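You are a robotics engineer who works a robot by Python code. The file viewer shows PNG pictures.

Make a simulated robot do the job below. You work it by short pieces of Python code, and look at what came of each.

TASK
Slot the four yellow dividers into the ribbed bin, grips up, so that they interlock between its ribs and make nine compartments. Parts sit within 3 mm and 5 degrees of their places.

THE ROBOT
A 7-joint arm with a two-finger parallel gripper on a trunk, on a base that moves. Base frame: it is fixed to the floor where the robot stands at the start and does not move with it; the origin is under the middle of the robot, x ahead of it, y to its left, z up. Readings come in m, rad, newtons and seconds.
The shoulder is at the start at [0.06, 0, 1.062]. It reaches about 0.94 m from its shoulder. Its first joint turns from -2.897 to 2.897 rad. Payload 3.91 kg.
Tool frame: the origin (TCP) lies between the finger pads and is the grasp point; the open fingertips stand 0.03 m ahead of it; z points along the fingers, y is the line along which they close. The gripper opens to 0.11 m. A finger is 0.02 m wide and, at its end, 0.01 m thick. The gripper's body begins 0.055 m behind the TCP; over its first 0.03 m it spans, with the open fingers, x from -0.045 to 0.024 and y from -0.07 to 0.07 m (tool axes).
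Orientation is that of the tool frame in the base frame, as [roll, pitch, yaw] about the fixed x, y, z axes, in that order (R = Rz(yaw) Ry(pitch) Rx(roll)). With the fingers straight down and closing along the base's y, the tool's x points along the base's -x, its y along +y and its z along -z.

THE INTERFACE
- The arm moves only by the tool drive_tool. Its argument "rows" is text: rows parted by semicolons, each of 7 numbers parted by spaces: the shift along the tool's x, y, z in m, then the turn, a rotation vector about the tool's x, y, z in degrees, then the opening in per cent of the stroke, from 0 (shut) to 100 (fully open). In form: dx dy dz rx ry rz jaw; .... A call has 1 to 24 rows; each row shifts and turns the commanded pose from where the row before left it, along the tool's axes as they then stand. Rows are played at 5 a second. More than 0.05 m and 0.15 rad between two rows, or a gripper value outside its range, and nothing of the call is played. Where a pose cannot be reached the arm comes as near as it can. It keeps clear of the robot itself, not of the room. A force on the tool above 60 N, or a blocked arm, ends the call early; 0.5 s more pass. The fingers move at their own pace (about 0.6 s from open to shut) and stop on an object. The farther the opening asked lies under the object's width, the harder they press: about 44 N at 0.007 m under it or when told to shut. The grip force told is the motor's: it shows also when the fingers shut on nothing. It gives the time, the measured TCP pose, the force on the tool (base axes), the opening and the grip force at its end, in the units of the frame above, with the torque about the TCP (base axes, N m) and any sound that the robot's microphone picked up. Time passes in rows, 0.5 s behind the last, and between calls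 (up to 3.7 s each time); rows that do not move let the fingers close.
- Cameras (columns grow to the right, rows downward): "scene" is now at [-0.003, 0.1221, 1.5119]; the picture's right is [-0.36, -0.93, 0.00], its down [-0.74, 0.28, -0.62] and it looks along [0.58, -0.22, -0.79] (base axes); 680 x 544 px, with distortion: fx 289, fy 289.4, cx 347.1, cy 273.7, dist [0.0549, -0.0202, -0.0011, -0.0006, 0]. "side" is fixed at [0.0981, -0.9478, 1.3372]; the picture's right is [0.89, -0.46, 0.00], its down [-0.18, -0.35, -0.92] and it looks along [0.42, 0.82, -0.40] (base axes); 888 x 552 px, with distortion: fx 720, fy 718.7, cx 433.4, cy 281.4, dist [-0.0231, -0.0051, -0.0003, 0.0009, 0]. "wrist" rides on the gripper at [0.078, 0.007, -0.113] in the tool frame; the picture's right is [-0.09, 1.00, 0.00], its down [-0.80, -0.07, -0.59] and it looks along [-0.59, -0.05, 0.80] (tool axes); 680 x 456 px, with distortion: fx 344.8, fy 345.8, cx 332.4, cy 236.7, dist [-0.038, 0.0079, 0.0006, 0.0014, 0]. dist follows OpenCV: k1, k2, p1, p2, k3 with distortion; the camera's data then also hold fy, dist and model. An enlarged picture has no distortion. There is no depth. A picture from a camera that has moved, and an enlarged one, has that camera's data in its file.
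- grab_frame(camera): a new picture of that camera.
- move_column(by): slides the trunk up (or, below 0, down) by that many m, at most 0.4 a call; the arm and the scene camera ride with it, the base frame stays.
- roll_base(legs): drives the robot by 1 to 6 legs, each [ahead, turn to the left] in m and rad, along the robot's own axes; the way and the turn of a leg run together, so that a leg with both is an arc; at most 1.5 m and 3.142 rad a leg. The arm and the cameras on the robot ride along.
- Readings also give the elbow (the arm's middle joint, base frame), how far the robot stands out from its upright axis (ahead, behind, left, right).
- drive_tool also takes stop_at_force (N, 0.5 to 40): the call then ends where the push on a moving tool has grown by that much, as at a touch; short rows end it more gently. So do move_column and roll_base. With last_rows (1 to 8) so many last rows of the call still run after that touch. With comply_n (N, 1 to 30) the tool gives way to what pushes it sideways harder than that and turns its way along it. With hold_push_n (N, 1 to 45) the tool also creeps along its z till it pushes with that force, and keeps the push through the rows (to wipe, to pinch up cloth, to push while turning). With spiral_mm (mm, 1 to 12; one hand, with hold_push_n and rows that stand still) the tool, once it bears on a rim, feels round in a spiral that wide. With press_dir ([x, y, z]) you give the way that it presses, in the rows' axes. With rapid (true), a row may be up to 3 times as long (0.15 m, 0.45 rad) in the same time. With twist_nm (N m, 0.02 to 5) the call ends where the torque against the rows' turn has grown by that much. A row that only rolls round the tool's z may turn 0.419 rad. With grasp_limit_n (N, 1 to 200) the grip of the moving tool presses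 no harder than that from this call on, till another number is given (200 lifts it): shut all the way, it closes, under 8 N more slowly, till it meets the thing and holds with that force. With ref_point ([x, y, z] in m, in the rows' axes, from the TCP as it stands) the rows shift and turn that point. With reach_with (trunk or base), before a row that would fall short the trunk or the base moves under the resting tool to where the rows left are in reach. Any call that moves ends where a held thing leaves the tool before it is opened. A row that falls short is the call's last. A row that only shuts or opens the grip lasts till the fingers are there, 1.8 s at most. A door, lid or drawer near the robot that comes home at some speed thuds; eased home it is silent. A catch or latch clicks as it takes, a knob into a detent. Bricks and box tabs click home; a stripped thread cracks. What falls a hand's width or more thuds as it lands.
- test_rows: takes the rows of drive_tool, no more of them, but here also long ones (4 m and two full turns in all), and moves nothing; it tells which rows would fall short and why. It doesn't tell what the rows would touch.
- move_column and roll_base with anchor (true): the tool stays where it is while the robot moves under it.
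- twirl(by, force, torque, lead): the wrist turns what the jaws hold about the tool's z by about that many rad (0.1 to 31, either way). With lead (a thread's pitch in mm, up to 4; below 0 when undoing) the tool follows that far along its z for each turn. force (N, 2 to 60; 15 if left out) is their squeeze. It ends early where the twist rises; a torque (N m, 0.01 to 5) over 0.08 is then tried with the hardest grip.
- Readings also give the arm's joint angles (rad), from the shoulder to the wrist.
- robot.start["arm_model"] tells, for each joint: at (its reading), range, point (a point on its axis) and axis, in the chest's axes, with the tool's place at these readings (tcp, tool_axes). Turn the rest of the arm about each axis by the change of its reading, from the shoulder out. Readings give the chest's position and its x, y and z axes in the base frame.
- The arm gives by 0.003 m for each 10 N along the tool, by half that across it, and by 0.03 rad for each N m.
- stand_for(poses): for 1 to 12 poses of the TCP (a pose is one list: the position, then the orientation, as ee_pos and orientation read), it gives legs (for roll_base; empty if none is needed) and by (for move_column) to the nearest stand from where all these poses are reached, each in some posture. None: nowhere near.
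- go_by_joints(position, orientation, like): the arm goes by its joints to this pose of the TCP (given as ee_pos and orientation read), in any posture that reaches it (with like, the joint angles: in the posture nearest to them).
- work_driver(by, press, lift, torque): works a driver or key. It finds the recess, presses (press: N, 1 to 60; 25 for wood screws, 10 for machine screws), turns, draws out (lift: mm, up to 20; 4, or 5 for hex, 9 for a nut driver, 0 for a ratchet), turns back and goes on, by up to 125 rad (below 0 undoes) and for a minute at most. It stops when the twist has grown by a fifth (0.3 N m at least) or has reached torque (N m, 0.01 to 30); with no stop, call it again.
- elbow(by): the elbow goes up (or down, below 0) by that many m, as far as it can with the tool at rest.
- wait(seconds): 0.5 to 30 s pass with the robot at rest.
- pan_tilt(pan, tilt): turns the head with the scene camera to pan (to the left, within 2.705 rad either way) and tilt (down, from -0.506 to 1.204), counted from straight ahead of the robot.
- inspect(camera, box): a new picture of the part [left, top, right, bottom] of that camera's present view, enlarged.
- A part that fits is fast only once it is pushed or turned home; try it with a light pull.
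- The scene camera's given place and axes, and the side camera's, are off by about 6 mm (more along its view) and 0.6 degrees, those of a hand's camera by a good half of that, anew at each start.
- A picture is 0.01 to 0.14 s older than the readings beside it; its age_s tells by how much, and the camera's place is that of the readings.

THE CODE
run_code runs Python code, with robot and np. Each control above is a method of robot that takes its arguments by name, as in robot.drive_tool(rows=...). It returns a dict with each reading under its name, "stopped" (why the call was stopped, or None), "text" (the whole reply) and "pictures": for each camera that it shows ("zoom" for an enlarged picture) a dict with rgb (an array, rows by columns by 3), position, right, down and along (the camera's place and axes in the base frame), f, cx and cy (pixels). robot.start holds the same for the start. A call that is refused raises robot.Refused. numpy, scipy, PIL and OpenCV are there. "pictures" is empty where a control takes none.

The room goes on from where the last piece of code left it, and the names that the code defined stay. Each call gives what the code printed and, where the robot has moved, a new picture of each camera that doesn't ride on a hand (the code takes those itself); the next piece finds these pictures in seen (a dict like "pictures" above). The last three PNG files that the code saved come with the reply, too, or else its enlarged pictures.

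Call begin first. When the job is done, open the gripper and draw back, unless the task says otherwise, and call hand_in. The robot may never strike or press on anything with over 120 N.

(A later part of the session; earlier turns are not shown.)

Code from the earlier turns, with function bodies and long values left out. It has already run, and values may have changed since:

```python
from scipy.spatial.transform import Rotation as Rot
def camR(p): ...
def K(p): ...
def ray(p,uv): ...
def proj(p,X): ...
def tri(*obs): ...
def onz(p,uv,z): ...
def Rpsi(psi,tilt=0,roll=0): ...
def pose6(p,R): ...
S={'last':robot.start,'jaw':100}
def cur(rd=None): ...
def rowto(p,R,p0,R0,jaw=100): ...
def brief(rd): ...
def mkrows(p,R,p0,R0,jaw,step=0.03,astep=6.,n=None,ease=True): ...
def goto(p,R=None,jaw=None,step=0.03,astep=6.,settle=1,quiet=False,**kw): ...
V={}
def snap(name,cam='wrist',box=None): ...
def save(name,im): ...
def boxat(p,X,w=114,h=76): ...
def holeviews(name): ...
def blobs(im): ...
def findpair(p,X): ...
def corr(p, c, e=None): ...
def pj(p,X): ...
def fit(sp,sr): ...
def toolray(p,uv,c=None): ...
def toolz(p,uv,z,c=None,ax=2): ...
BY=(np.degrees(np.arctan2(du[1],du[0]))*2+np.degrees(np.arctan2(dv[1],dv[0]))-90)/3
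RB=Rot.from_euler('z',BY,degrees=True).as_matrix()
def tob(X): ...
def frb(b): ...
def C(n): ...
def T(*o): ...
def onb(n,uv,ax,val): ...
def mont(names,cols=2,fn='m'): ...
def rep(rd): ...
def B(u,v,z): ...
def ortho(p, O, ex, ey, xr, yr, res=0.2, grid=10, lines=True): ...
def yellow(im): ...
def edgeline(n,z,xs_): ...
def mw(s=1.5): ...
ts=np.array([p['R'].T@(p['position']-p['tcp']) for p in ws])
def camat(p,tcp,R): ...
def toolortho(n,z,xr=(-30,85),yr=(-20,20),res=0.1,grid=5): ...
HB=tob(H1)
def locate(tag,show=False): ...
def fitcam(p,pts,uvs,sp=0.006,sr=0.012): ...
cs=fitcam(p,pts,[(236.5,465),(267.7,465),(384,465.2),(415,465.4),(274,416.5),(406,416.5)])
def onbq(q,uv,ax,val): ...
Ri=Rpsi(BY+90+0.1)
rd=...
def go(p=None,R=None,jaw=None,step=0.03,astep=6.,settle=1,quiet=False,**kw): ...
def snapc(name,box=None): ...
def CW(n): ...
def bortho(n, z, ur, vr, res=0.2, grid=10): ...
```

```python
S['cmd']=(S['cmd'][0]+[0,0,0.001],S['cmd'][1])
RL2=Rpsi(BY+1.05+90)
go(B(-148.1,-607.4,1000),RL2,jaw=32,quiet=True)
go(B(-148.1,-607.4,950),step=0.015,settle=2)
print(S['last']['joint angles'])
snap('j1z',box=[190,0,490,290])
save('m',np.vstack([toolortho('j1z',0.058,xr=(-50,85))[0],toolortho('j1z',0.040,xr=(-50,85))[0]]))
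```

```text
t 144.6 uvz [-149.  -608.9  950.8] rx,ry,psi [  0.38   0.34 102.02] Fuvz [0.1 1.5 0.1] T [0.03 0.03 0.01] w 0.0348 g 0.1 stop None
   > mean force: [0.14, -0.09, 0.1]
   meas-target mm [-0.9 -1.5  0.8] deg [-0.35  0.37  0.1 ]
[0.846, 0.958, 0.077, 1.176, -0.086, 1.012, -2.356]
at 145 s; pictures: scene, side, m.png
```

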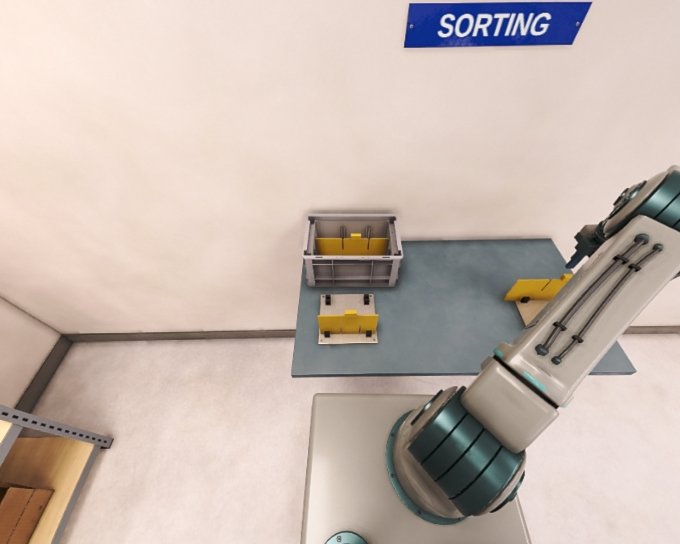

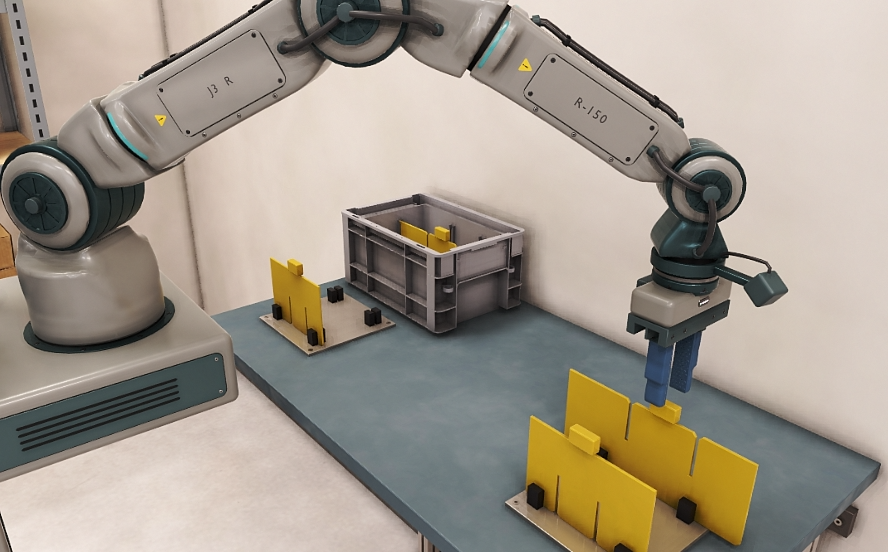

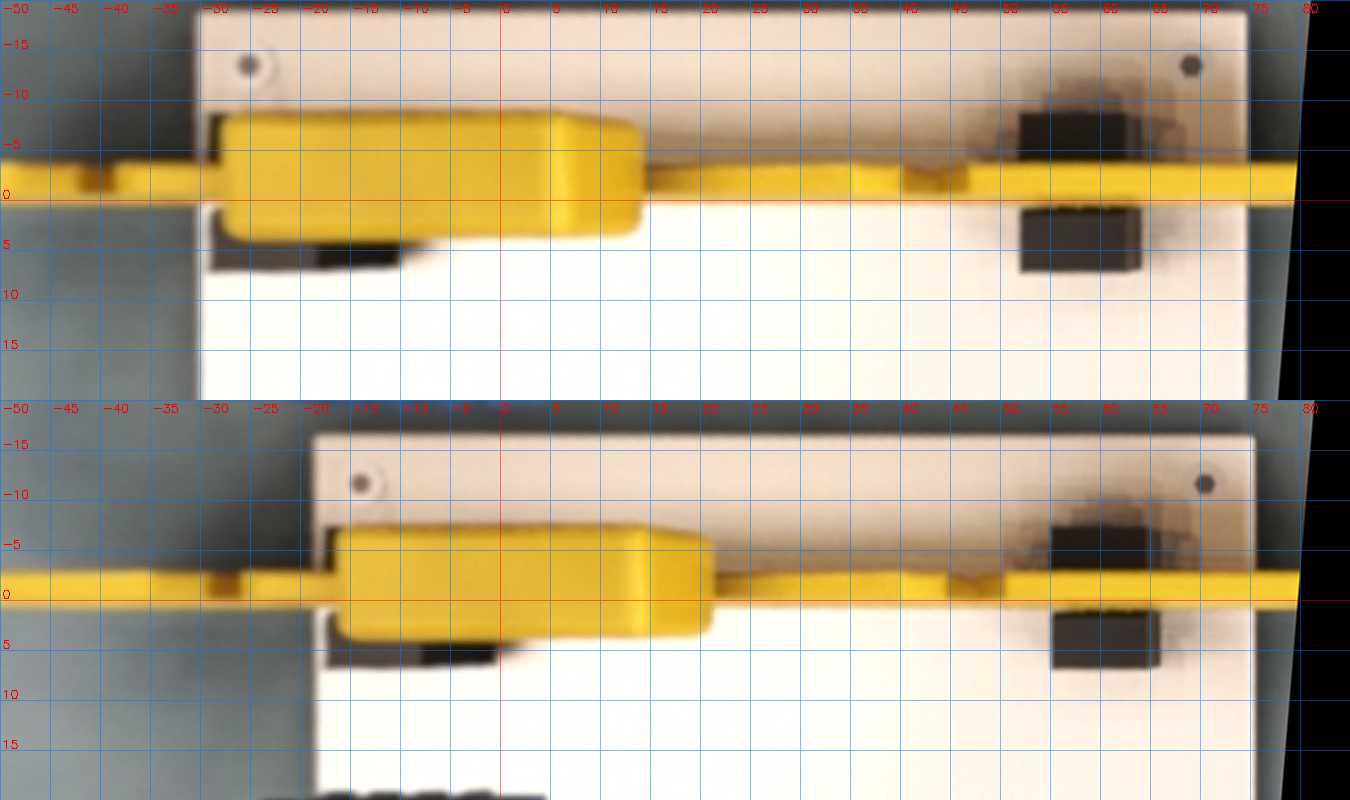

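```python
def rotb(d): return Rot.from_rotvec(RB@np.array(d,float),degrees=True).as_matrix()
RL2c=rotb([0.25,-0.3,0])@RL2
go(B(-146.0,-607.2,945),RL2c,quiet=True)
go(B(-146.0,-607.2,903),step=0.005,stop_at_force=6,settle=2)
snap('j2z',box=[190,0,490,290])
go(jaw=0,settle=6)
snap('j3z',box=[190,0,490,290])
go(B(-146.0,-607.2,913),step=0.003,stop_at_force=8,settle=2)
mw(2)
snap('j4z',box=[190,0,490,290])
save('m',np.vstack([toolortho(n,0.012,xr=(-30,85),yr=(-12,12))[0] for n in('j2z','j3z','j4z','g2z')]))
```

```text
t 147.7 uvz [-147.4 -609.5  904.3] rx,ry,psi [ -0.09  -0.29 101.96] Fuvz [ 0.2 -0.2  0.8] T [-0.    0.03  0.01] w 0.0348 g 0.1 stop None
   > mean force: [-0.15, -0.6, 0.02]
   meas-target mm [-1.4 -2.3  1.3] deg [0.04 0.21 0.04]
t 149.5 uvz [-147.3 -609.6  904.3] rx,ry,psi [ -0.09  -0.29 101.96] Fuvz [ 0.2 -0.1  0.2] T [-0.02 -0.01 -0.03] w 0.0113 g 43.9 stop None
   > mean force: [0.09, 0.02, 0.65]
   meas-target mm [-1.3 -2.4  1.3] deg [0.04 0.21 0.04]
t 150.9 uvz [-146.1 -608.   913.8] rx,ry,psi [ -0.09  -0.29 101.96] Fuvz [ 0.3  0.6 -0.3] T [ 0.05 -0.05 -0.02] w 0.0113 g 44.1 stop None
   > mean force: [0.04, 0.39, -0.54]
   meas-target mm [-0.1 -0.8  0.8] deg [0.04 0.21 0.04]
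t 152.9 uvz [-146.1 -608.1  913.8] rx,ry,psi [ -0.09  -0.29 101.96] Fuvz [-0.4 -0.2 -0.8] T [-0.04  0.01  0.  ] w 0.0111 g 43.9 stop None
   > mean force: [-0.02, 0.01, -0.67]
at 153 s; pictures: scene, side, m.png
```

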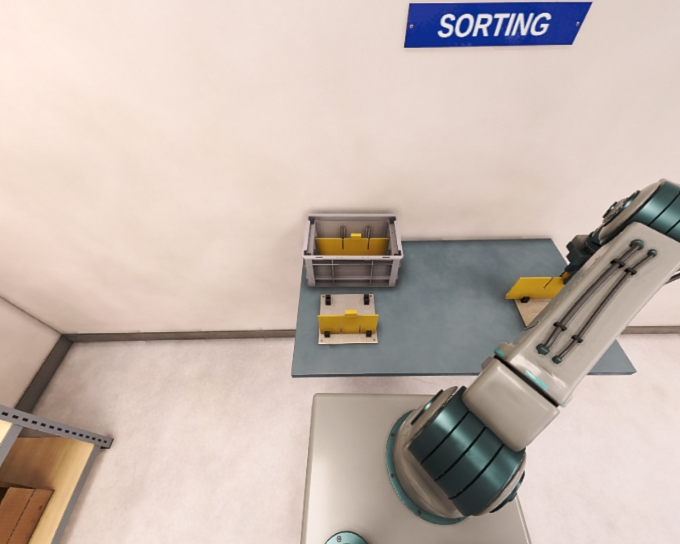

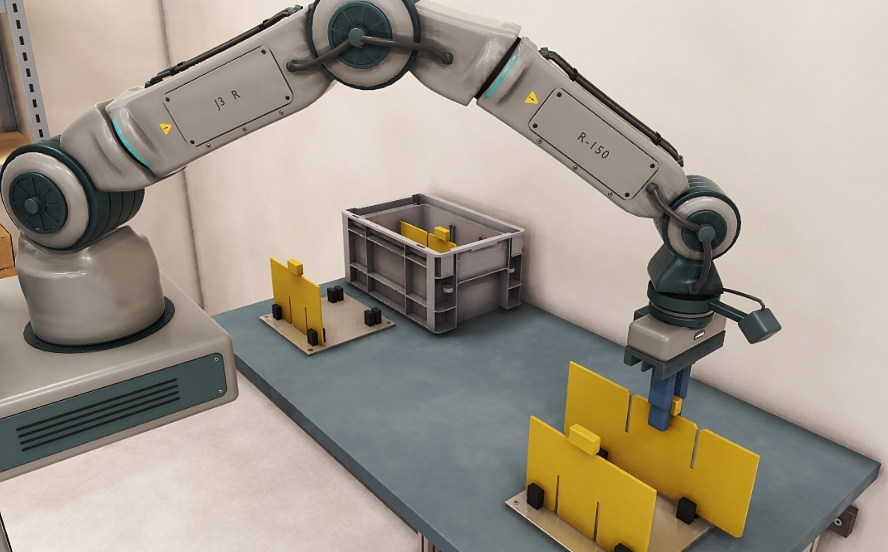

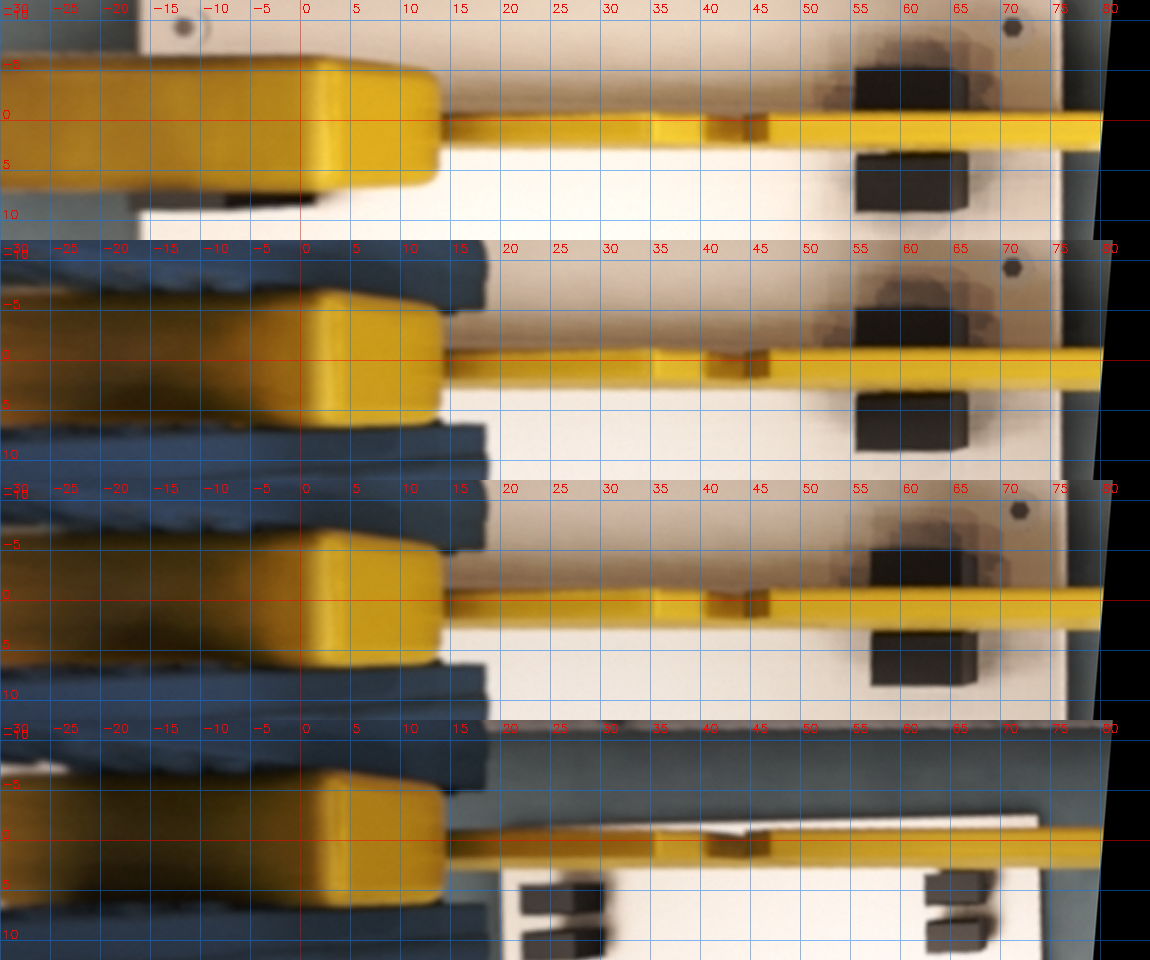

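```python
rd=go(B(-146.0,-607.2,950),step=0.004,settle=2,stop_at_force=8)
if not rd['stopped']: rd=go(B(-146.0,-590,1000),step=0.006,settle=0)
if not rd['stopped']: rd=go(B(-146.0,-400,1065),step=0.012,settle=0)
Ri=rotb([0.35,-0.1,0])@Rpsi(BY+90)
if not rd['stopped']: rd=go(B(-32.5,-13.3,1065),Ri,step=0.017,settle=0)
if not rd['stopped']: rd=go(B(-32.5,-13.3,1055),Ri,step=0.005,settle=3)
loc=locate('k1')
snap('k1z',box=[190,0,490,290])
save('m',np.vstack([toolortho(n,0.012,xr=(-30,85),yr=(-12,12))[0] for n in('j4z','k1z')]))
snap('k1s','scene',[295,185,415,281]);save('m2',V['k1s']['rgb'])
```

```text
t 155.5 uvz [-146.6 -608.1  951. ] rx,ry,psi [ -0.09  -0.29 101.96] Fuvz [-0.   0.5 -0.8] T [-0.01 -0.01 -0.01] w 0.0111 g 43.6 stop None
   > mean force: [0.14, -0.07, -0.82]
   meas-target mm [-0.6 -0.9  1. ] deg [0.04 0.21 0.04]
t 157.8 uvz [-146.7 -591.7  999.8] rx,ry,psi [ -0.09  -0.29 101.96] Fuvz [ 0.8 -0.1 -0.8] T [-0.01 -0.01 -0.03] w 0.0111 g 44.2 stop None
   meas-target mm [-0.7 -1.7 -0.2] deg [0.04 0.21 0.04]
t 161.6 uvz [-147.4 -400.6 1066. ] rx,ry,psi [ -0.09  -0.17 101.96] Fuvz [-0.3 -0.6 -0.7] T [-0.01 -0.01  0.01] w 0.0111 g 43.6 stop None
   meas-target mm [-1.4 -0.6  1. ] deg [-0.08  0.21  0.04]
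t 166.9 uvz [ -33.5  -14.2 1063.8] rx,ry,psi [ -0.09  -0.06 100.99] Fuvz [-0.6 -0.9 -1. ] T [ 0.03 -0.01 -0.03] w 0.0111 g 43.9 stop None
   meas-target mm [-1.  -0.9 -1.2] deg [-0.29  0.01  0.12]
t 168.1 uvz [ -34.1  -13.4 1053.7] rx,ry,psi [ -0.09  -0.06 100.87] Fuvz [-0.1  0.1 -0.3] T [ 0.01  0.01 -0.02] w 0.0111 g 44.0 stop None
   > mean force: [-0.16, -0.26, -0.89]
   meas-target mm [-1.6 -0.1 -1.3] deg [-0.29  0.01  0.  ]
locate n 8 rms 0.32 true-cmd uvz [-0.33  0.09 -0.21] deg [-0.37  0.08 -0.05] => uvz [ -32.8  -13.2 1054.8]
at 168 s; pictures: scene, side, m.png, m2.png
```

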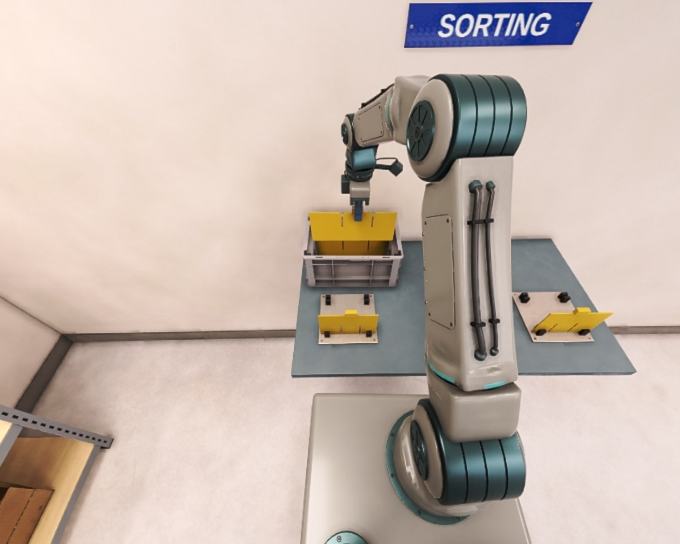

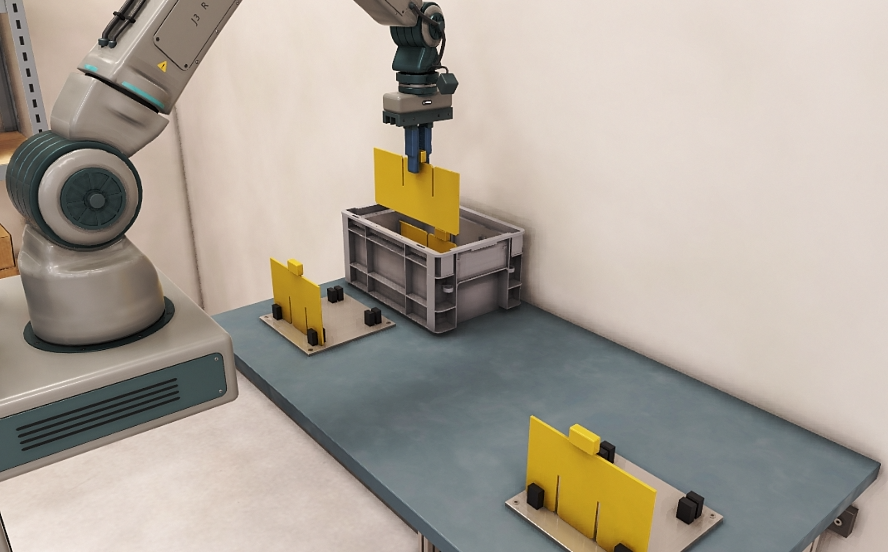

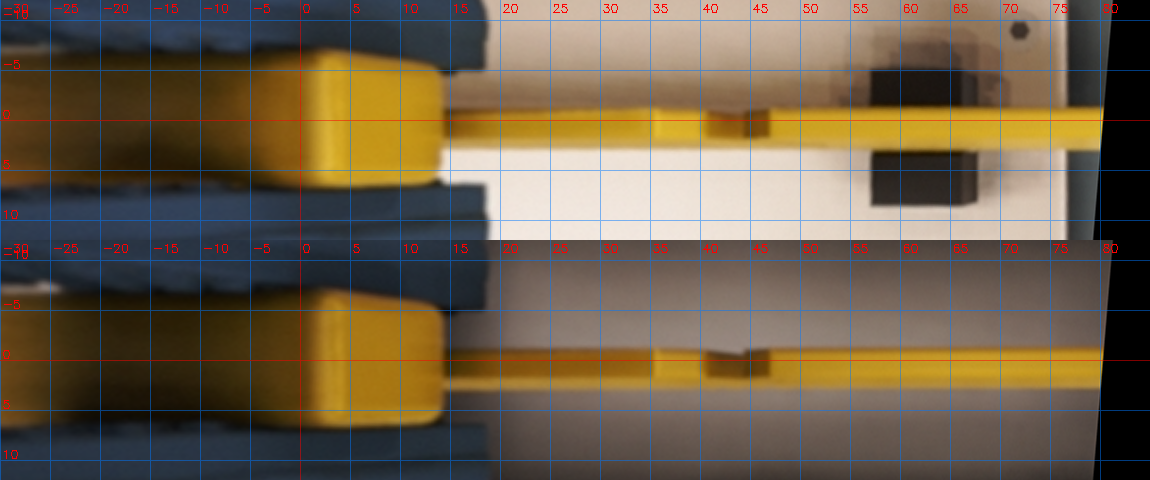

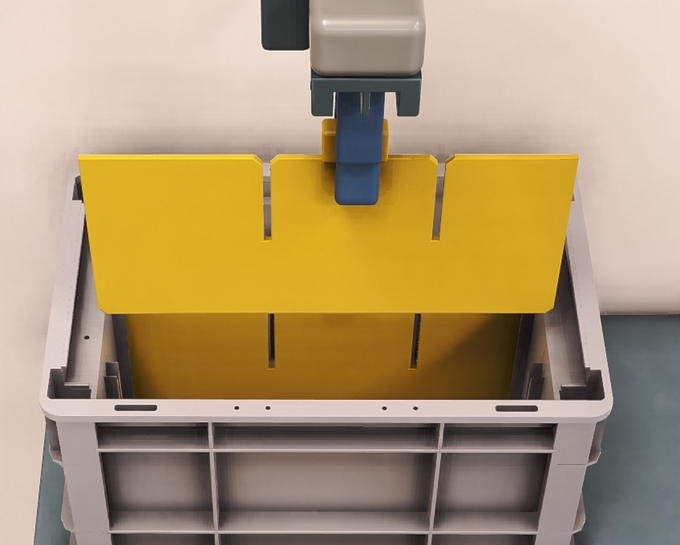

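```python
QS=corr(V['h1s'],cs)
def scn(n):
    p=dict(V[n])
    for k in('position','right','down','along'):p[k]=QS[k]
    return p
q=scn('k1s');print(pj(q,frb(HB[:4])))
for uv in[(79,159),(579,159),(98,307),(555,308),(104,313),(548,313.5),(267.5,240),(435.5,240)]:print(uv,onbq(q,uv,0,-34.6))
Ri=rotb([0.5,-0.1,0])@Rpsi(BY+90)
go(B(-32.8,-13.3,1045),Ri,step=0.005,settle=1,quiet=True)
rd=go(B(-32.8,-13.3,1016),step=0.003,settle=3,stop_at_force=3)
loc=locate('k2')
snap('k2s','scene',[295,185,415,281]);snap('k2d','side',[360,190,480,265])
save('m',V['k2s']['rgb']);save('m2',V['k2d']['rgb'])
```

```text
[[414.9395 409.0968]
 [383.925  409.0955]
 [267.7228 409.0043]
 [236.746  408.9392]]
(79, 159) [ -34.6  119.1 1043.2]
(579, 159) [ -34.6 -119.9 1043.5]
(98, 307) [-34.6 119.5 943.7]
(555, 308) [ -34.6 -120.8  943.4]
(104, 313) [-34.6 116.8 939.3]
(548, 313.5) [ -34.6 -117.6  939.4]
(267.5, 240) [-34.6  29.7 991.2]
(435.5, 240) [-34.6 -54.8 991.4]
t 172.1 uvz [ -33.7  -14.9 1015.2] rx,ry,psi [ -0.09  -0.06 100.87] Fuvz [-0.1 -1.  -0.6] T [ 0.01 -0.    0.  ] w 0.0111 g 44.1 stop None
   > mean force: [0.23, -0.18, -0.88]
   meas-target mm [-0.9 -1.6 -0.8] deg [-0.44  0.01  0.  ]
locate n 8 rms 0.36 true-cmd uvz [-0.12 -0.38  0.06] deg [-0.39  0.24  0.04] => uvz [ -32.9  -13.7 1016.1]
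at 172 s; pictures: scene, side, m.png, m2.png
```

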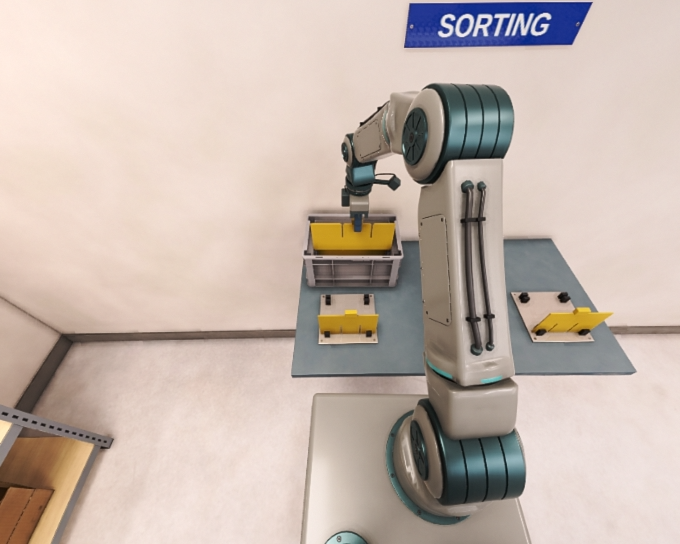

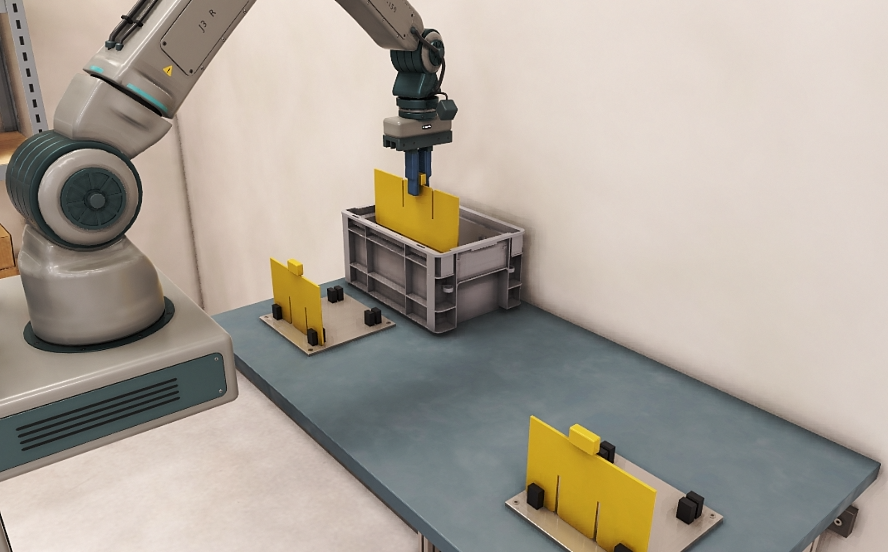

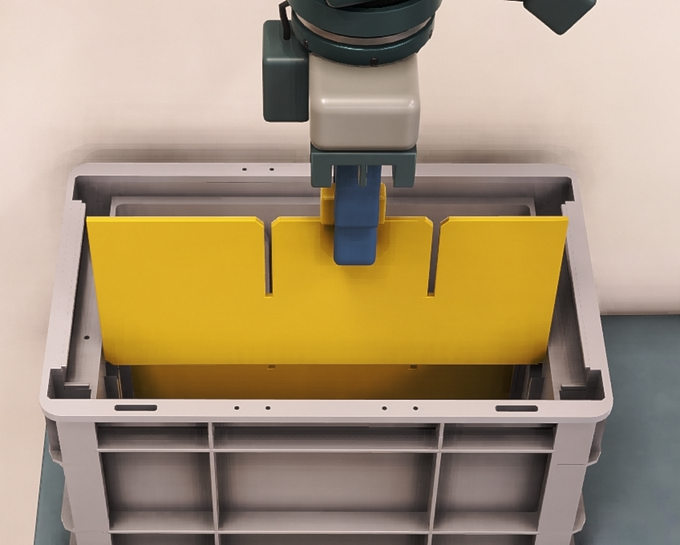

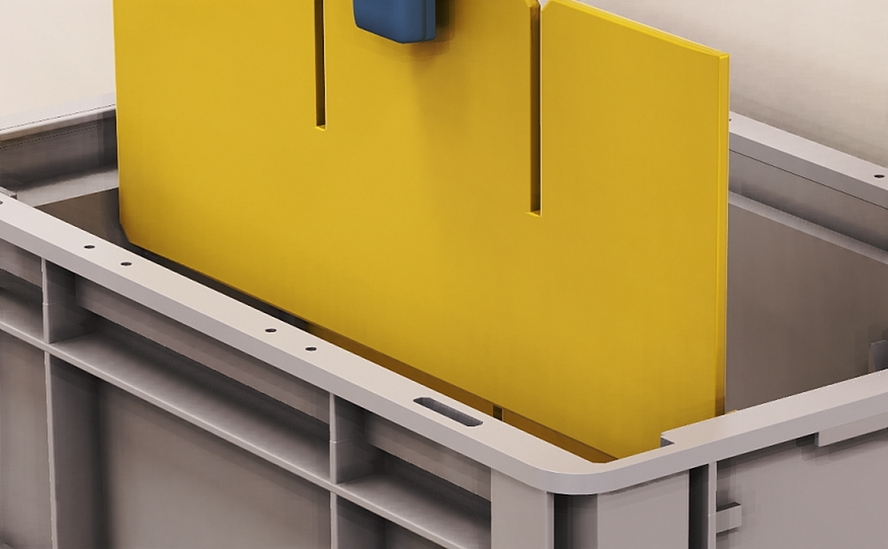

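```python
for z in(995,955,910):
    rd=go(B(-32.9,-12.8,z),step=0.003,settle=3,stop_at_force=4)
    if rd['stopped']:break
else:
    rd=go(B(-32.9,-12.8,899),step=0.001,settle=2,stop_at_force=3)
mw(1)
snap('k4z',box=[190,0,490,290])
save('m',np.vstack([toolortho(n,0.012,xr=(-30,85),yr=(-10,10))[0] for n in ['k1z','k4z']]))
snap('k4s','scene',[295,195,415,291]);save('m2',V['k4s']['rgb'])
```

```text
t 174.5 uvz [-33.5 -13.4 993.9] rx,ry,psi [ -0.15  -0.06 100.87] Fuvz [0.8 0.  0. ] T [-0.02 -0.03 -0.03] w 0.0111 g 44.0 stop None
   > mean force: [0.24, -0.21, -0.63]
   meas-target mm [-0.6 -0.6 -1.1] deg [-0.44 -0.05  0.  ]
t 178.1 uvz [-33.7 -13.8 953.3] rx,ry,psi [ -0.15  -0.06 100.87] Fuvz [ 0.3 -0.9 -1.2] T [-0.01 -0.06 -0.04] w 0.0111 g 43.9 stop None
   > mean force: [0.33, 0.66, -0.92]
   meas-target mm [-0.8 -1.  -1.7] deg [-0.44 -0.05  0.  ]
t 181.9 uvz [-34.1 -12.5 908. ] rx,ry,psi [ -0.09  -0.17 100.99] Fuvz [-0.1 -1.2 -0.9] T [-0.03 -0.03  0.  ] w 0.0111 g 44.0 stop None
   > mean force: [0.22, -0.38, -0.6]
   meas-target mm [-1.2  0.3 -2. ] deg [-0.33  0.01  0.12]
t 184.5 uvz [-34.1 -13.2 901.7] rx,ry,psi [ -0.03  -0.23 100.93] Fuvz [0.5 0.3 0.3] T [ 0.04 -0.05 -0.03] w 0.0111 g 44.2 stop stopped in row 10: the force on the tool changed by as much as was asked; the commanded pose now lies on the row's line, as far along as the tool got
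   > stopped in row 10: the force on the tool changed by as much as was asked; the commanded pose now lies on the row's line, as far along as the tool got
   meas-target mm [-1.2 -0.4  2.7] deg [-0.27  0.07  0.06]
t 185.5 uvz [-34.1 -13.2 901.7] rx,ry,psi [ -0.03  -0.23 100.93] Fuvz [-0.9 -0.6  0. ] T [0.08 0.04 0.01] w 0.0111 g 43.6 stop None
   > mean force: [0.27, -0.2, 0.61]
at 186 s; pictures: scene, side, m.png, m2.png
```

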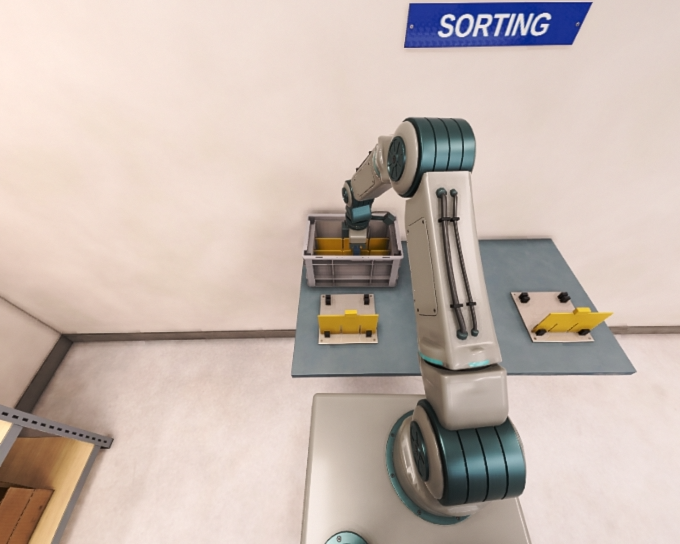

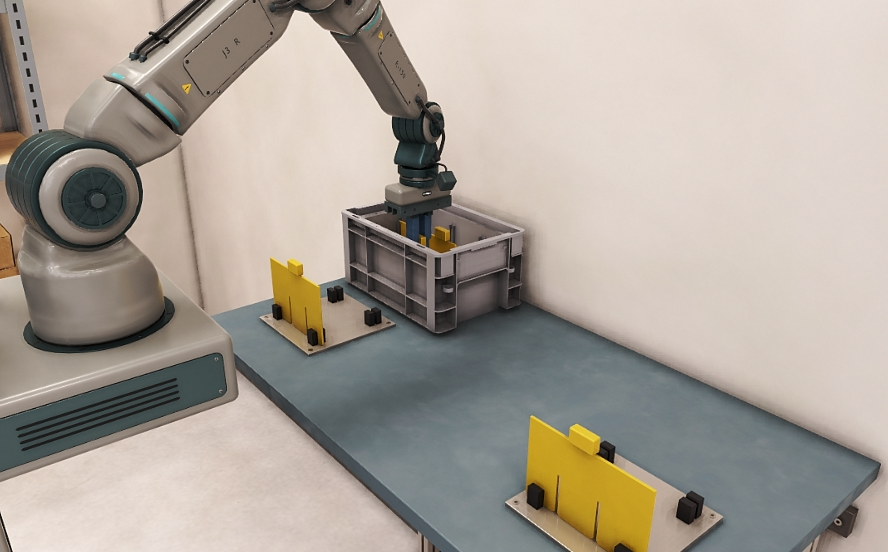

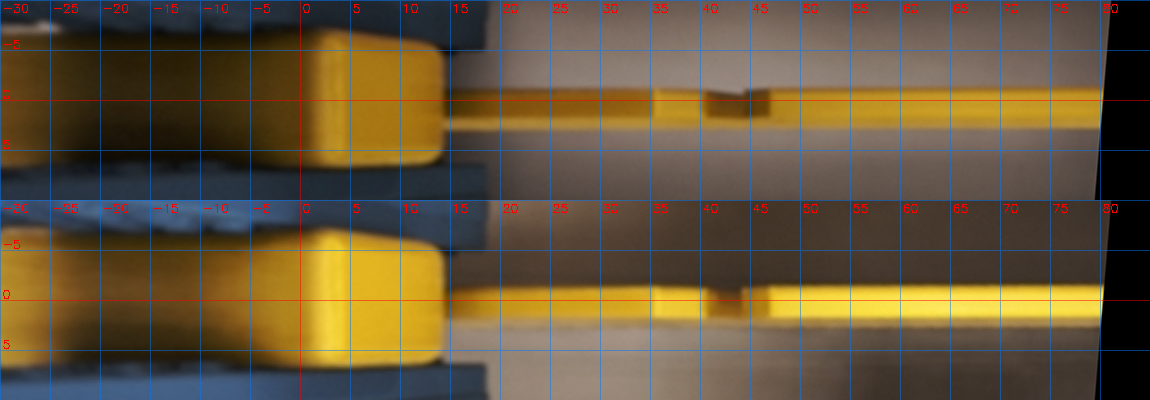

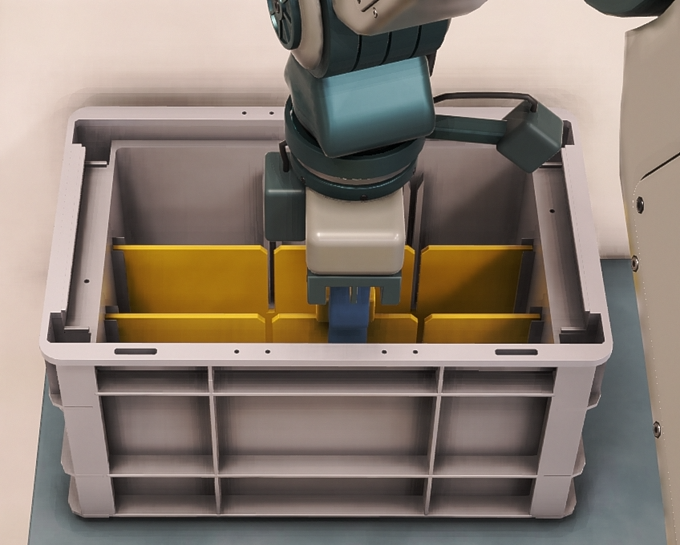

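```python
go(jaw=24,settle=3)
go(B(-32.9,-12.8,960),step=0.005,stop_at_force=5)
go(B(-20,-12.8,1040),step=0.02,jaw=100,settle=2,quiet=True)
go(B(-10,0,1040),Rpsi(BY),settle=3)
loc=locate('l1')
p=snapc('l1z',box=[150,20,550,287])
im=ortho(camat(p,*loc),B(0,0,892),RB[:,1],RB[:,0],(-135,135),(-95,95),0.2,10)[0];save('m',im)
S['cmd']=(S['cmd'][0]+[0,0,(loc[0]-S['cmd'][0])[2]],S['cmd'][1])
go(B(-255,0,1020),Rpsi(BY),settle=3)
snapc('l2',box=[190,60,490,260])
save('m2',bortho('l2',892,(-300,-230),(-100,110)))
```

```text
t 186.7 uvz [-34.  -13.  901.6] rx,ry,psi [ -0.03  -0.23 100.93] Fuvz [ 0.3 -0.1  0.5] T [ 0.02 -0.01  0.  ] w 0.0263 g 0.0 stop None
   > mean force: [0.01, -0.15, 0.3]
   meas-target mm [-1.1 -0.2 -0.1] deg [-0.27  0.07  0.06]
t 189.5 uvz [-33.6 -13.4 961. ] rx,ry,psi [ -0.03  -0.23 100.93] Fuvz [0.5 0.4 0.2] T [-0.01  0.03  0.  ] w 0.0263 g 0.0 stop None
   meas-target mm [-0.7 -0.6  1. ] deg [-0.27  0.07  0.06]
t 195.1 uvz [  -9.6   -0.6 1040.5] rx,ry,psi [-0.38  0.11 10.81] Fuvz [ 0.2 -0.7  1. ] T [-0.03  0.01 -0.01] w 0.11 g 0.0 stop None
   > mean force: [-0.31, -0.33, -0.27]
   meas-target mm [ 0.4 -0.6  0.5] deg [-0.38  0.11 -0.07]
locate n 4 rms 0.12 true-cmd uvz [-0.51 -1.76  1.03] deg [-0.01 -0.01  0.2 ] => uvz [ -10.5   -1.8 1041. ]
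t 197.7 uvz [-254.    -1.4 1021.2] rx,ry,psi [-0.38  0.11 10.92] Fuvz [0.  0.  0.3] T [-0.01  0.01 -0.03] w 0.11 g 0.0 stop None
   > mean force: [-0.27, 0.09, -0.09]
   meas-target mm [ 1.  -1.4  1.2] deg [-0.38  0.11  0.05]
at 198 s; pictures: scene, side, m.png, m2.png
```

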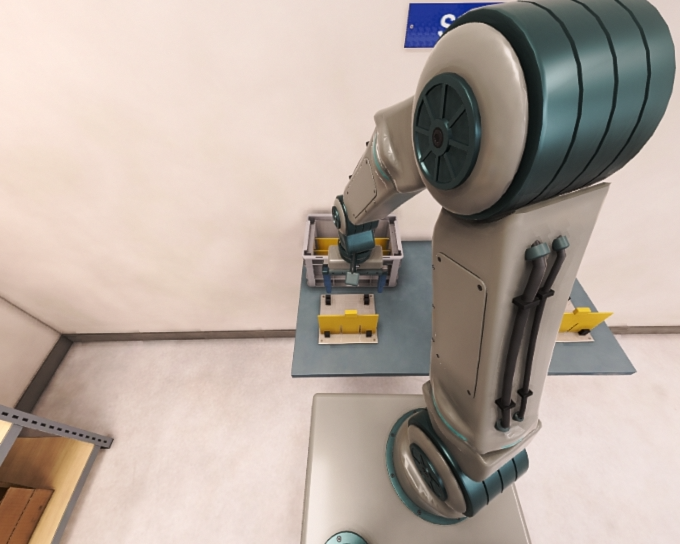

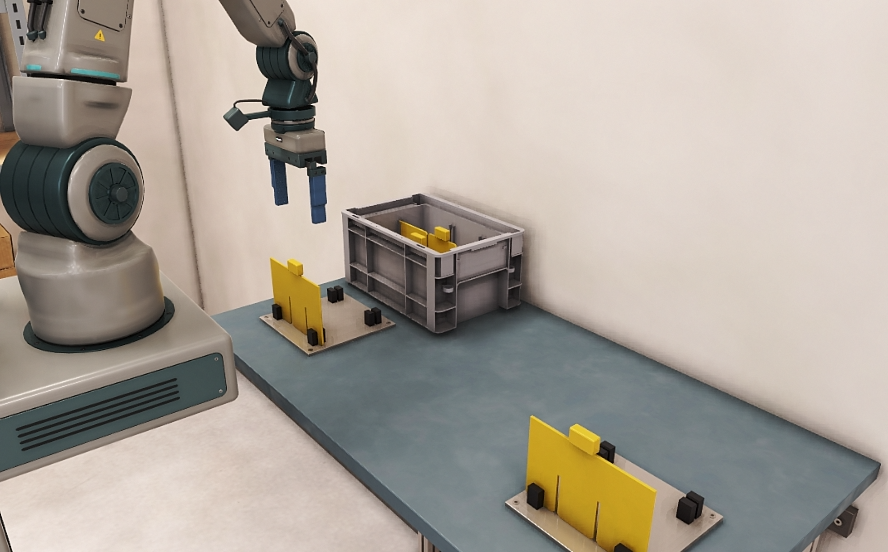

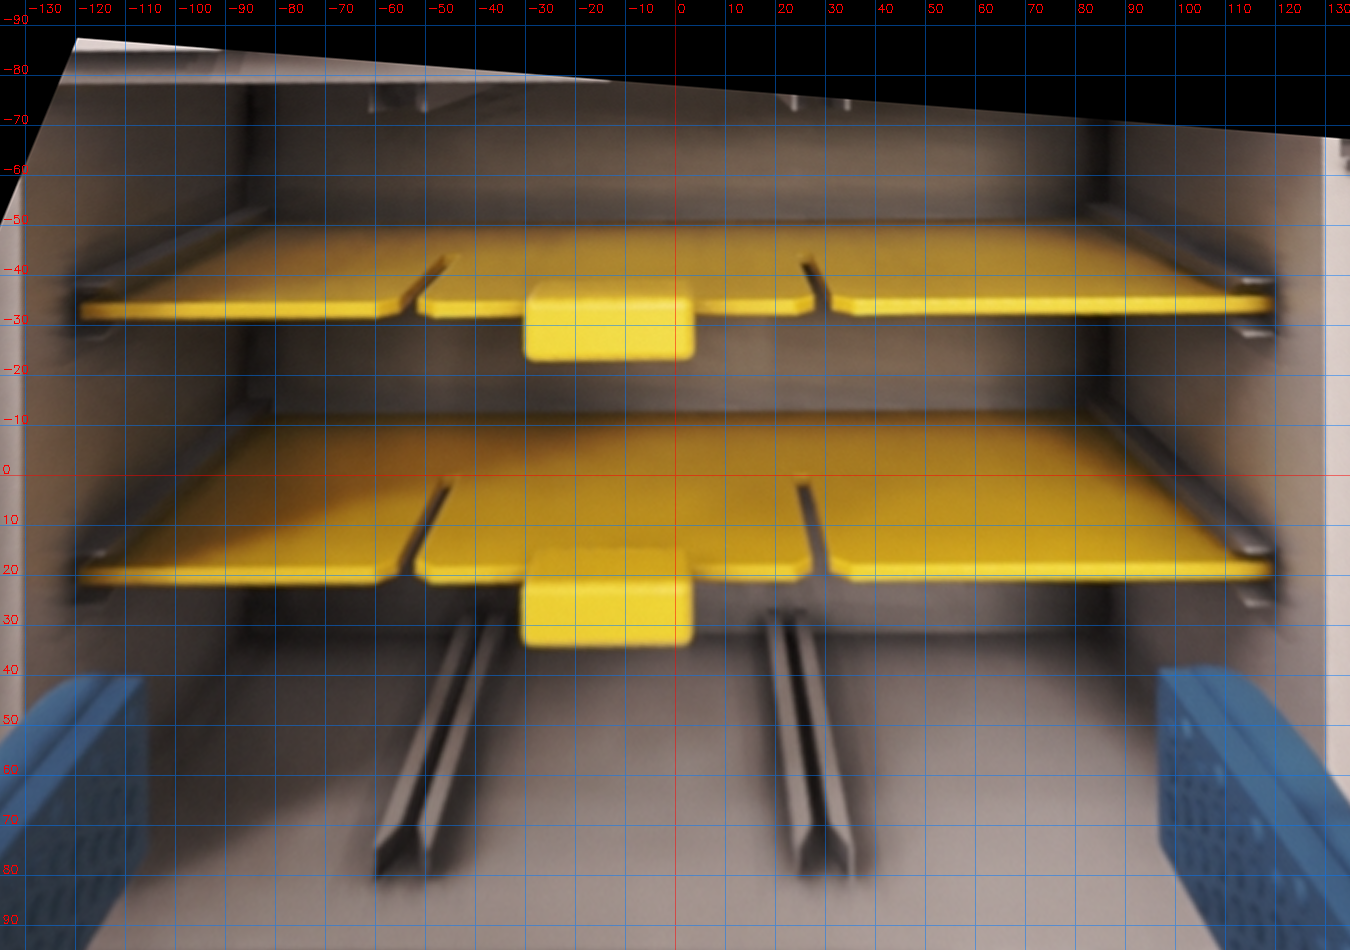

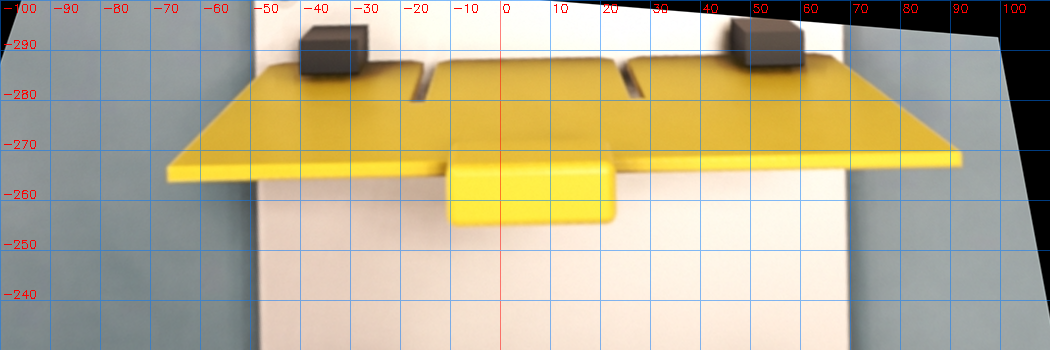

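```python
RS1=Rpsi(BY+1.1+90)
go(B(-266.7,6.2,1000),RS1,jaw=32,quiet=True)
go(B(-266.7,6.2,950),step=0.015,settle=2)
print(S['last']['joint angles'])
snap('m1z',box=[190,0,490,290])
save('m',np.vstack([toolortho('m1z',0.058,xr=(-50,85))[0],toolortho('m1z',0.040,xr=(-50,85))[0]]))
```

```text
t 202.6 uvz [-267.4    4.6  951.3] rx,ry,psi [  0.26   0.34 101.91] Fuvz [-0.7 -0.2  0.7] T [ 0.01 -0.02  0.  ] w 0.0349 g 0.0 stop None
   > mean force: [-0.32, 0.56, -0.34]
   meas-target mm [-0.7 -1.6  1.3] deg [-0.35  0.26 -0.07]
[-0.316, 0.384, 0.117, 2.339, -0.117, 0.431, -1.072]
at 203 s; pictures: scene, side, m.png
```

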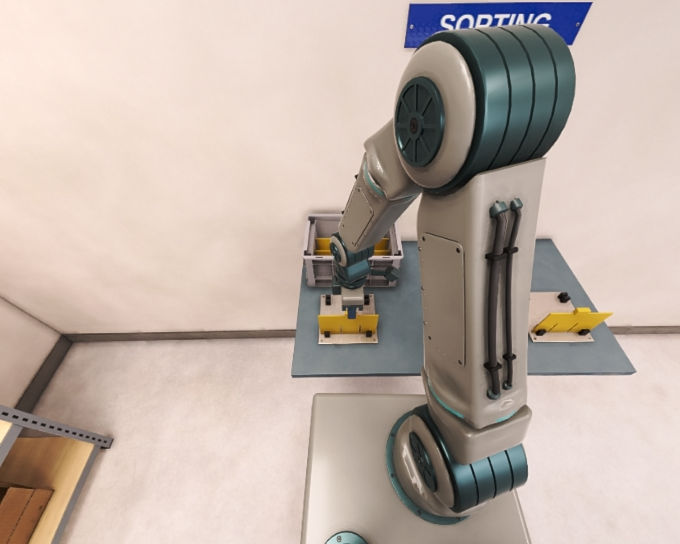

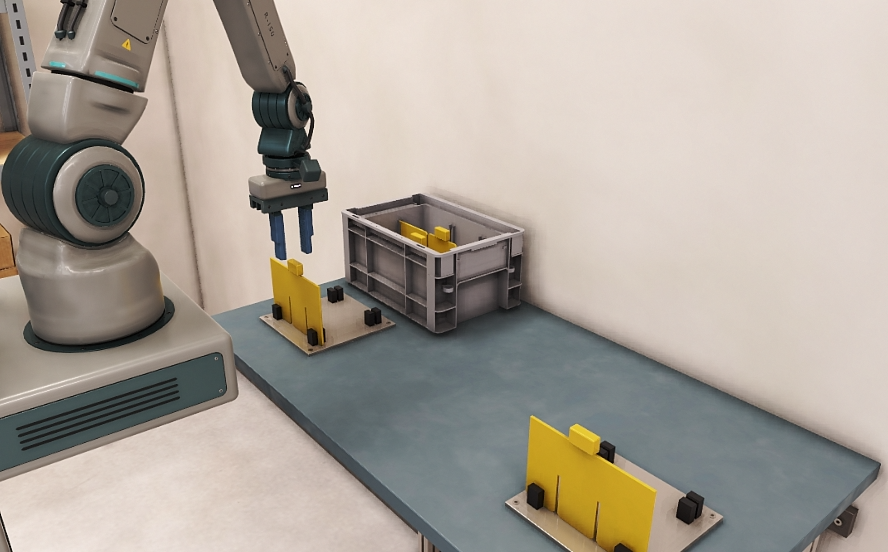

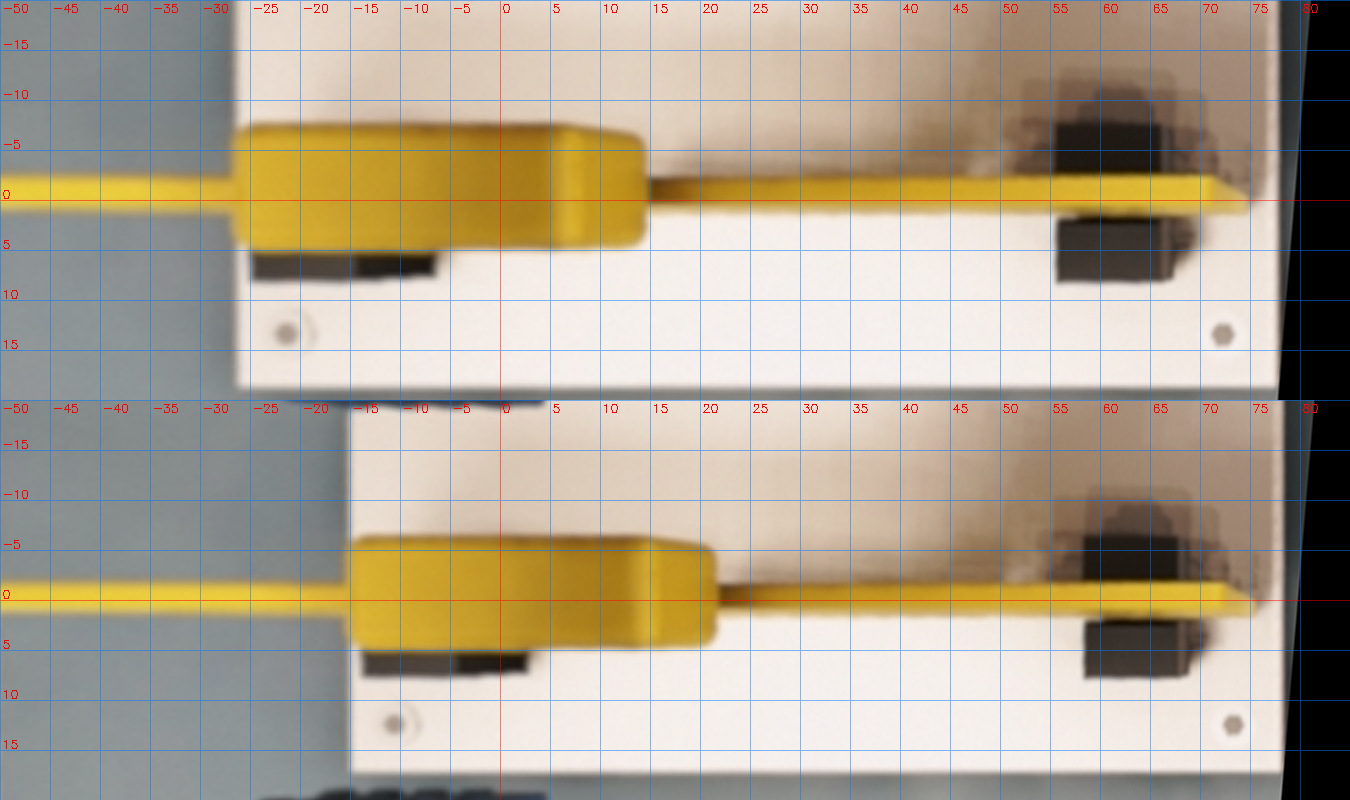

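```python
RS1c=rotb([0.1,-0.1,0])@RS1
go(B(-265.7,7.1,945),RS1c,quiet=True)
go(B(-265.7,7.1,902.5),step=0.005,stop_at_force=6,settle=2)
snap('m2z',box=[190,0,490,290])
go(jaw=0,settle=6)
RG=cur()[1]
snap('m3z',box=[190,0,490,290])
go(B(-265.7,7.1,913),step=0.003,stop_at_force=8,settle=2)
mw(2)
snap('m4z',box=[190,0,490,290])
save('m',np.vstack([toolortho(n,0.012,xr=(-30,85),yr=(-12,12))[0] for n in('m2z','m3z','m4z','g2z')]))
```

```text
t 205.6 uvz [-266.5    4.5  904.8] rx,ry,psi [  0.26   0.34 101.91] Fuvz [ 0.4  0.5 -0.4] T [-0.01  0.    0.01] w 0.0349 g 0.1 stop None
   > mean force: [0.13, 0.43, -0.34]
   meas-target mm [-0.8 -2.6  2.3] deg [-0.45  0.36 -0.07]
t 207.4 uvz [-266.2    5.   904.3] rx,ry,psi [  0.21   0.06 102.02] Fuvz [ 0.1  0.4 -0.3] T [ 0.08 -0.02  0.  ] w 0.0112 g 43.7 stop None
   > mean force: [-0.06, -0.01, 0.42]
   meas-target mm [-0.5 -2.1  1.8] deg [-0.16  0.3   0.05]
t 208.8 uvz [-267.2    5.   915.2] rx,ry,psi [  0.21   0.11 101.96] Fuvz [-0.1 -0.2 -1. ] T [-0.03  0.02 -0.02] w 0.0112 g 43.9 stop None
   > mean force: [-0.09, 0.08, 0.0]
   meas-target mm [-1.5 -2.1  2.2] deg [-0.22  0.3  -0.01]
t 210.8 uvz [-267.3    5.   915.1] rx,ry,psi [  0.21   0.11 101.96] Fuvz [-0.2 -0.1 -0.9] T [0.04 0.02 0.  ] w 0.0112 g 43.8 stop None
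   > mean force: [-0.11, 0.1, -0.62]
at 211 s; pictures: scene, side, m.png
```

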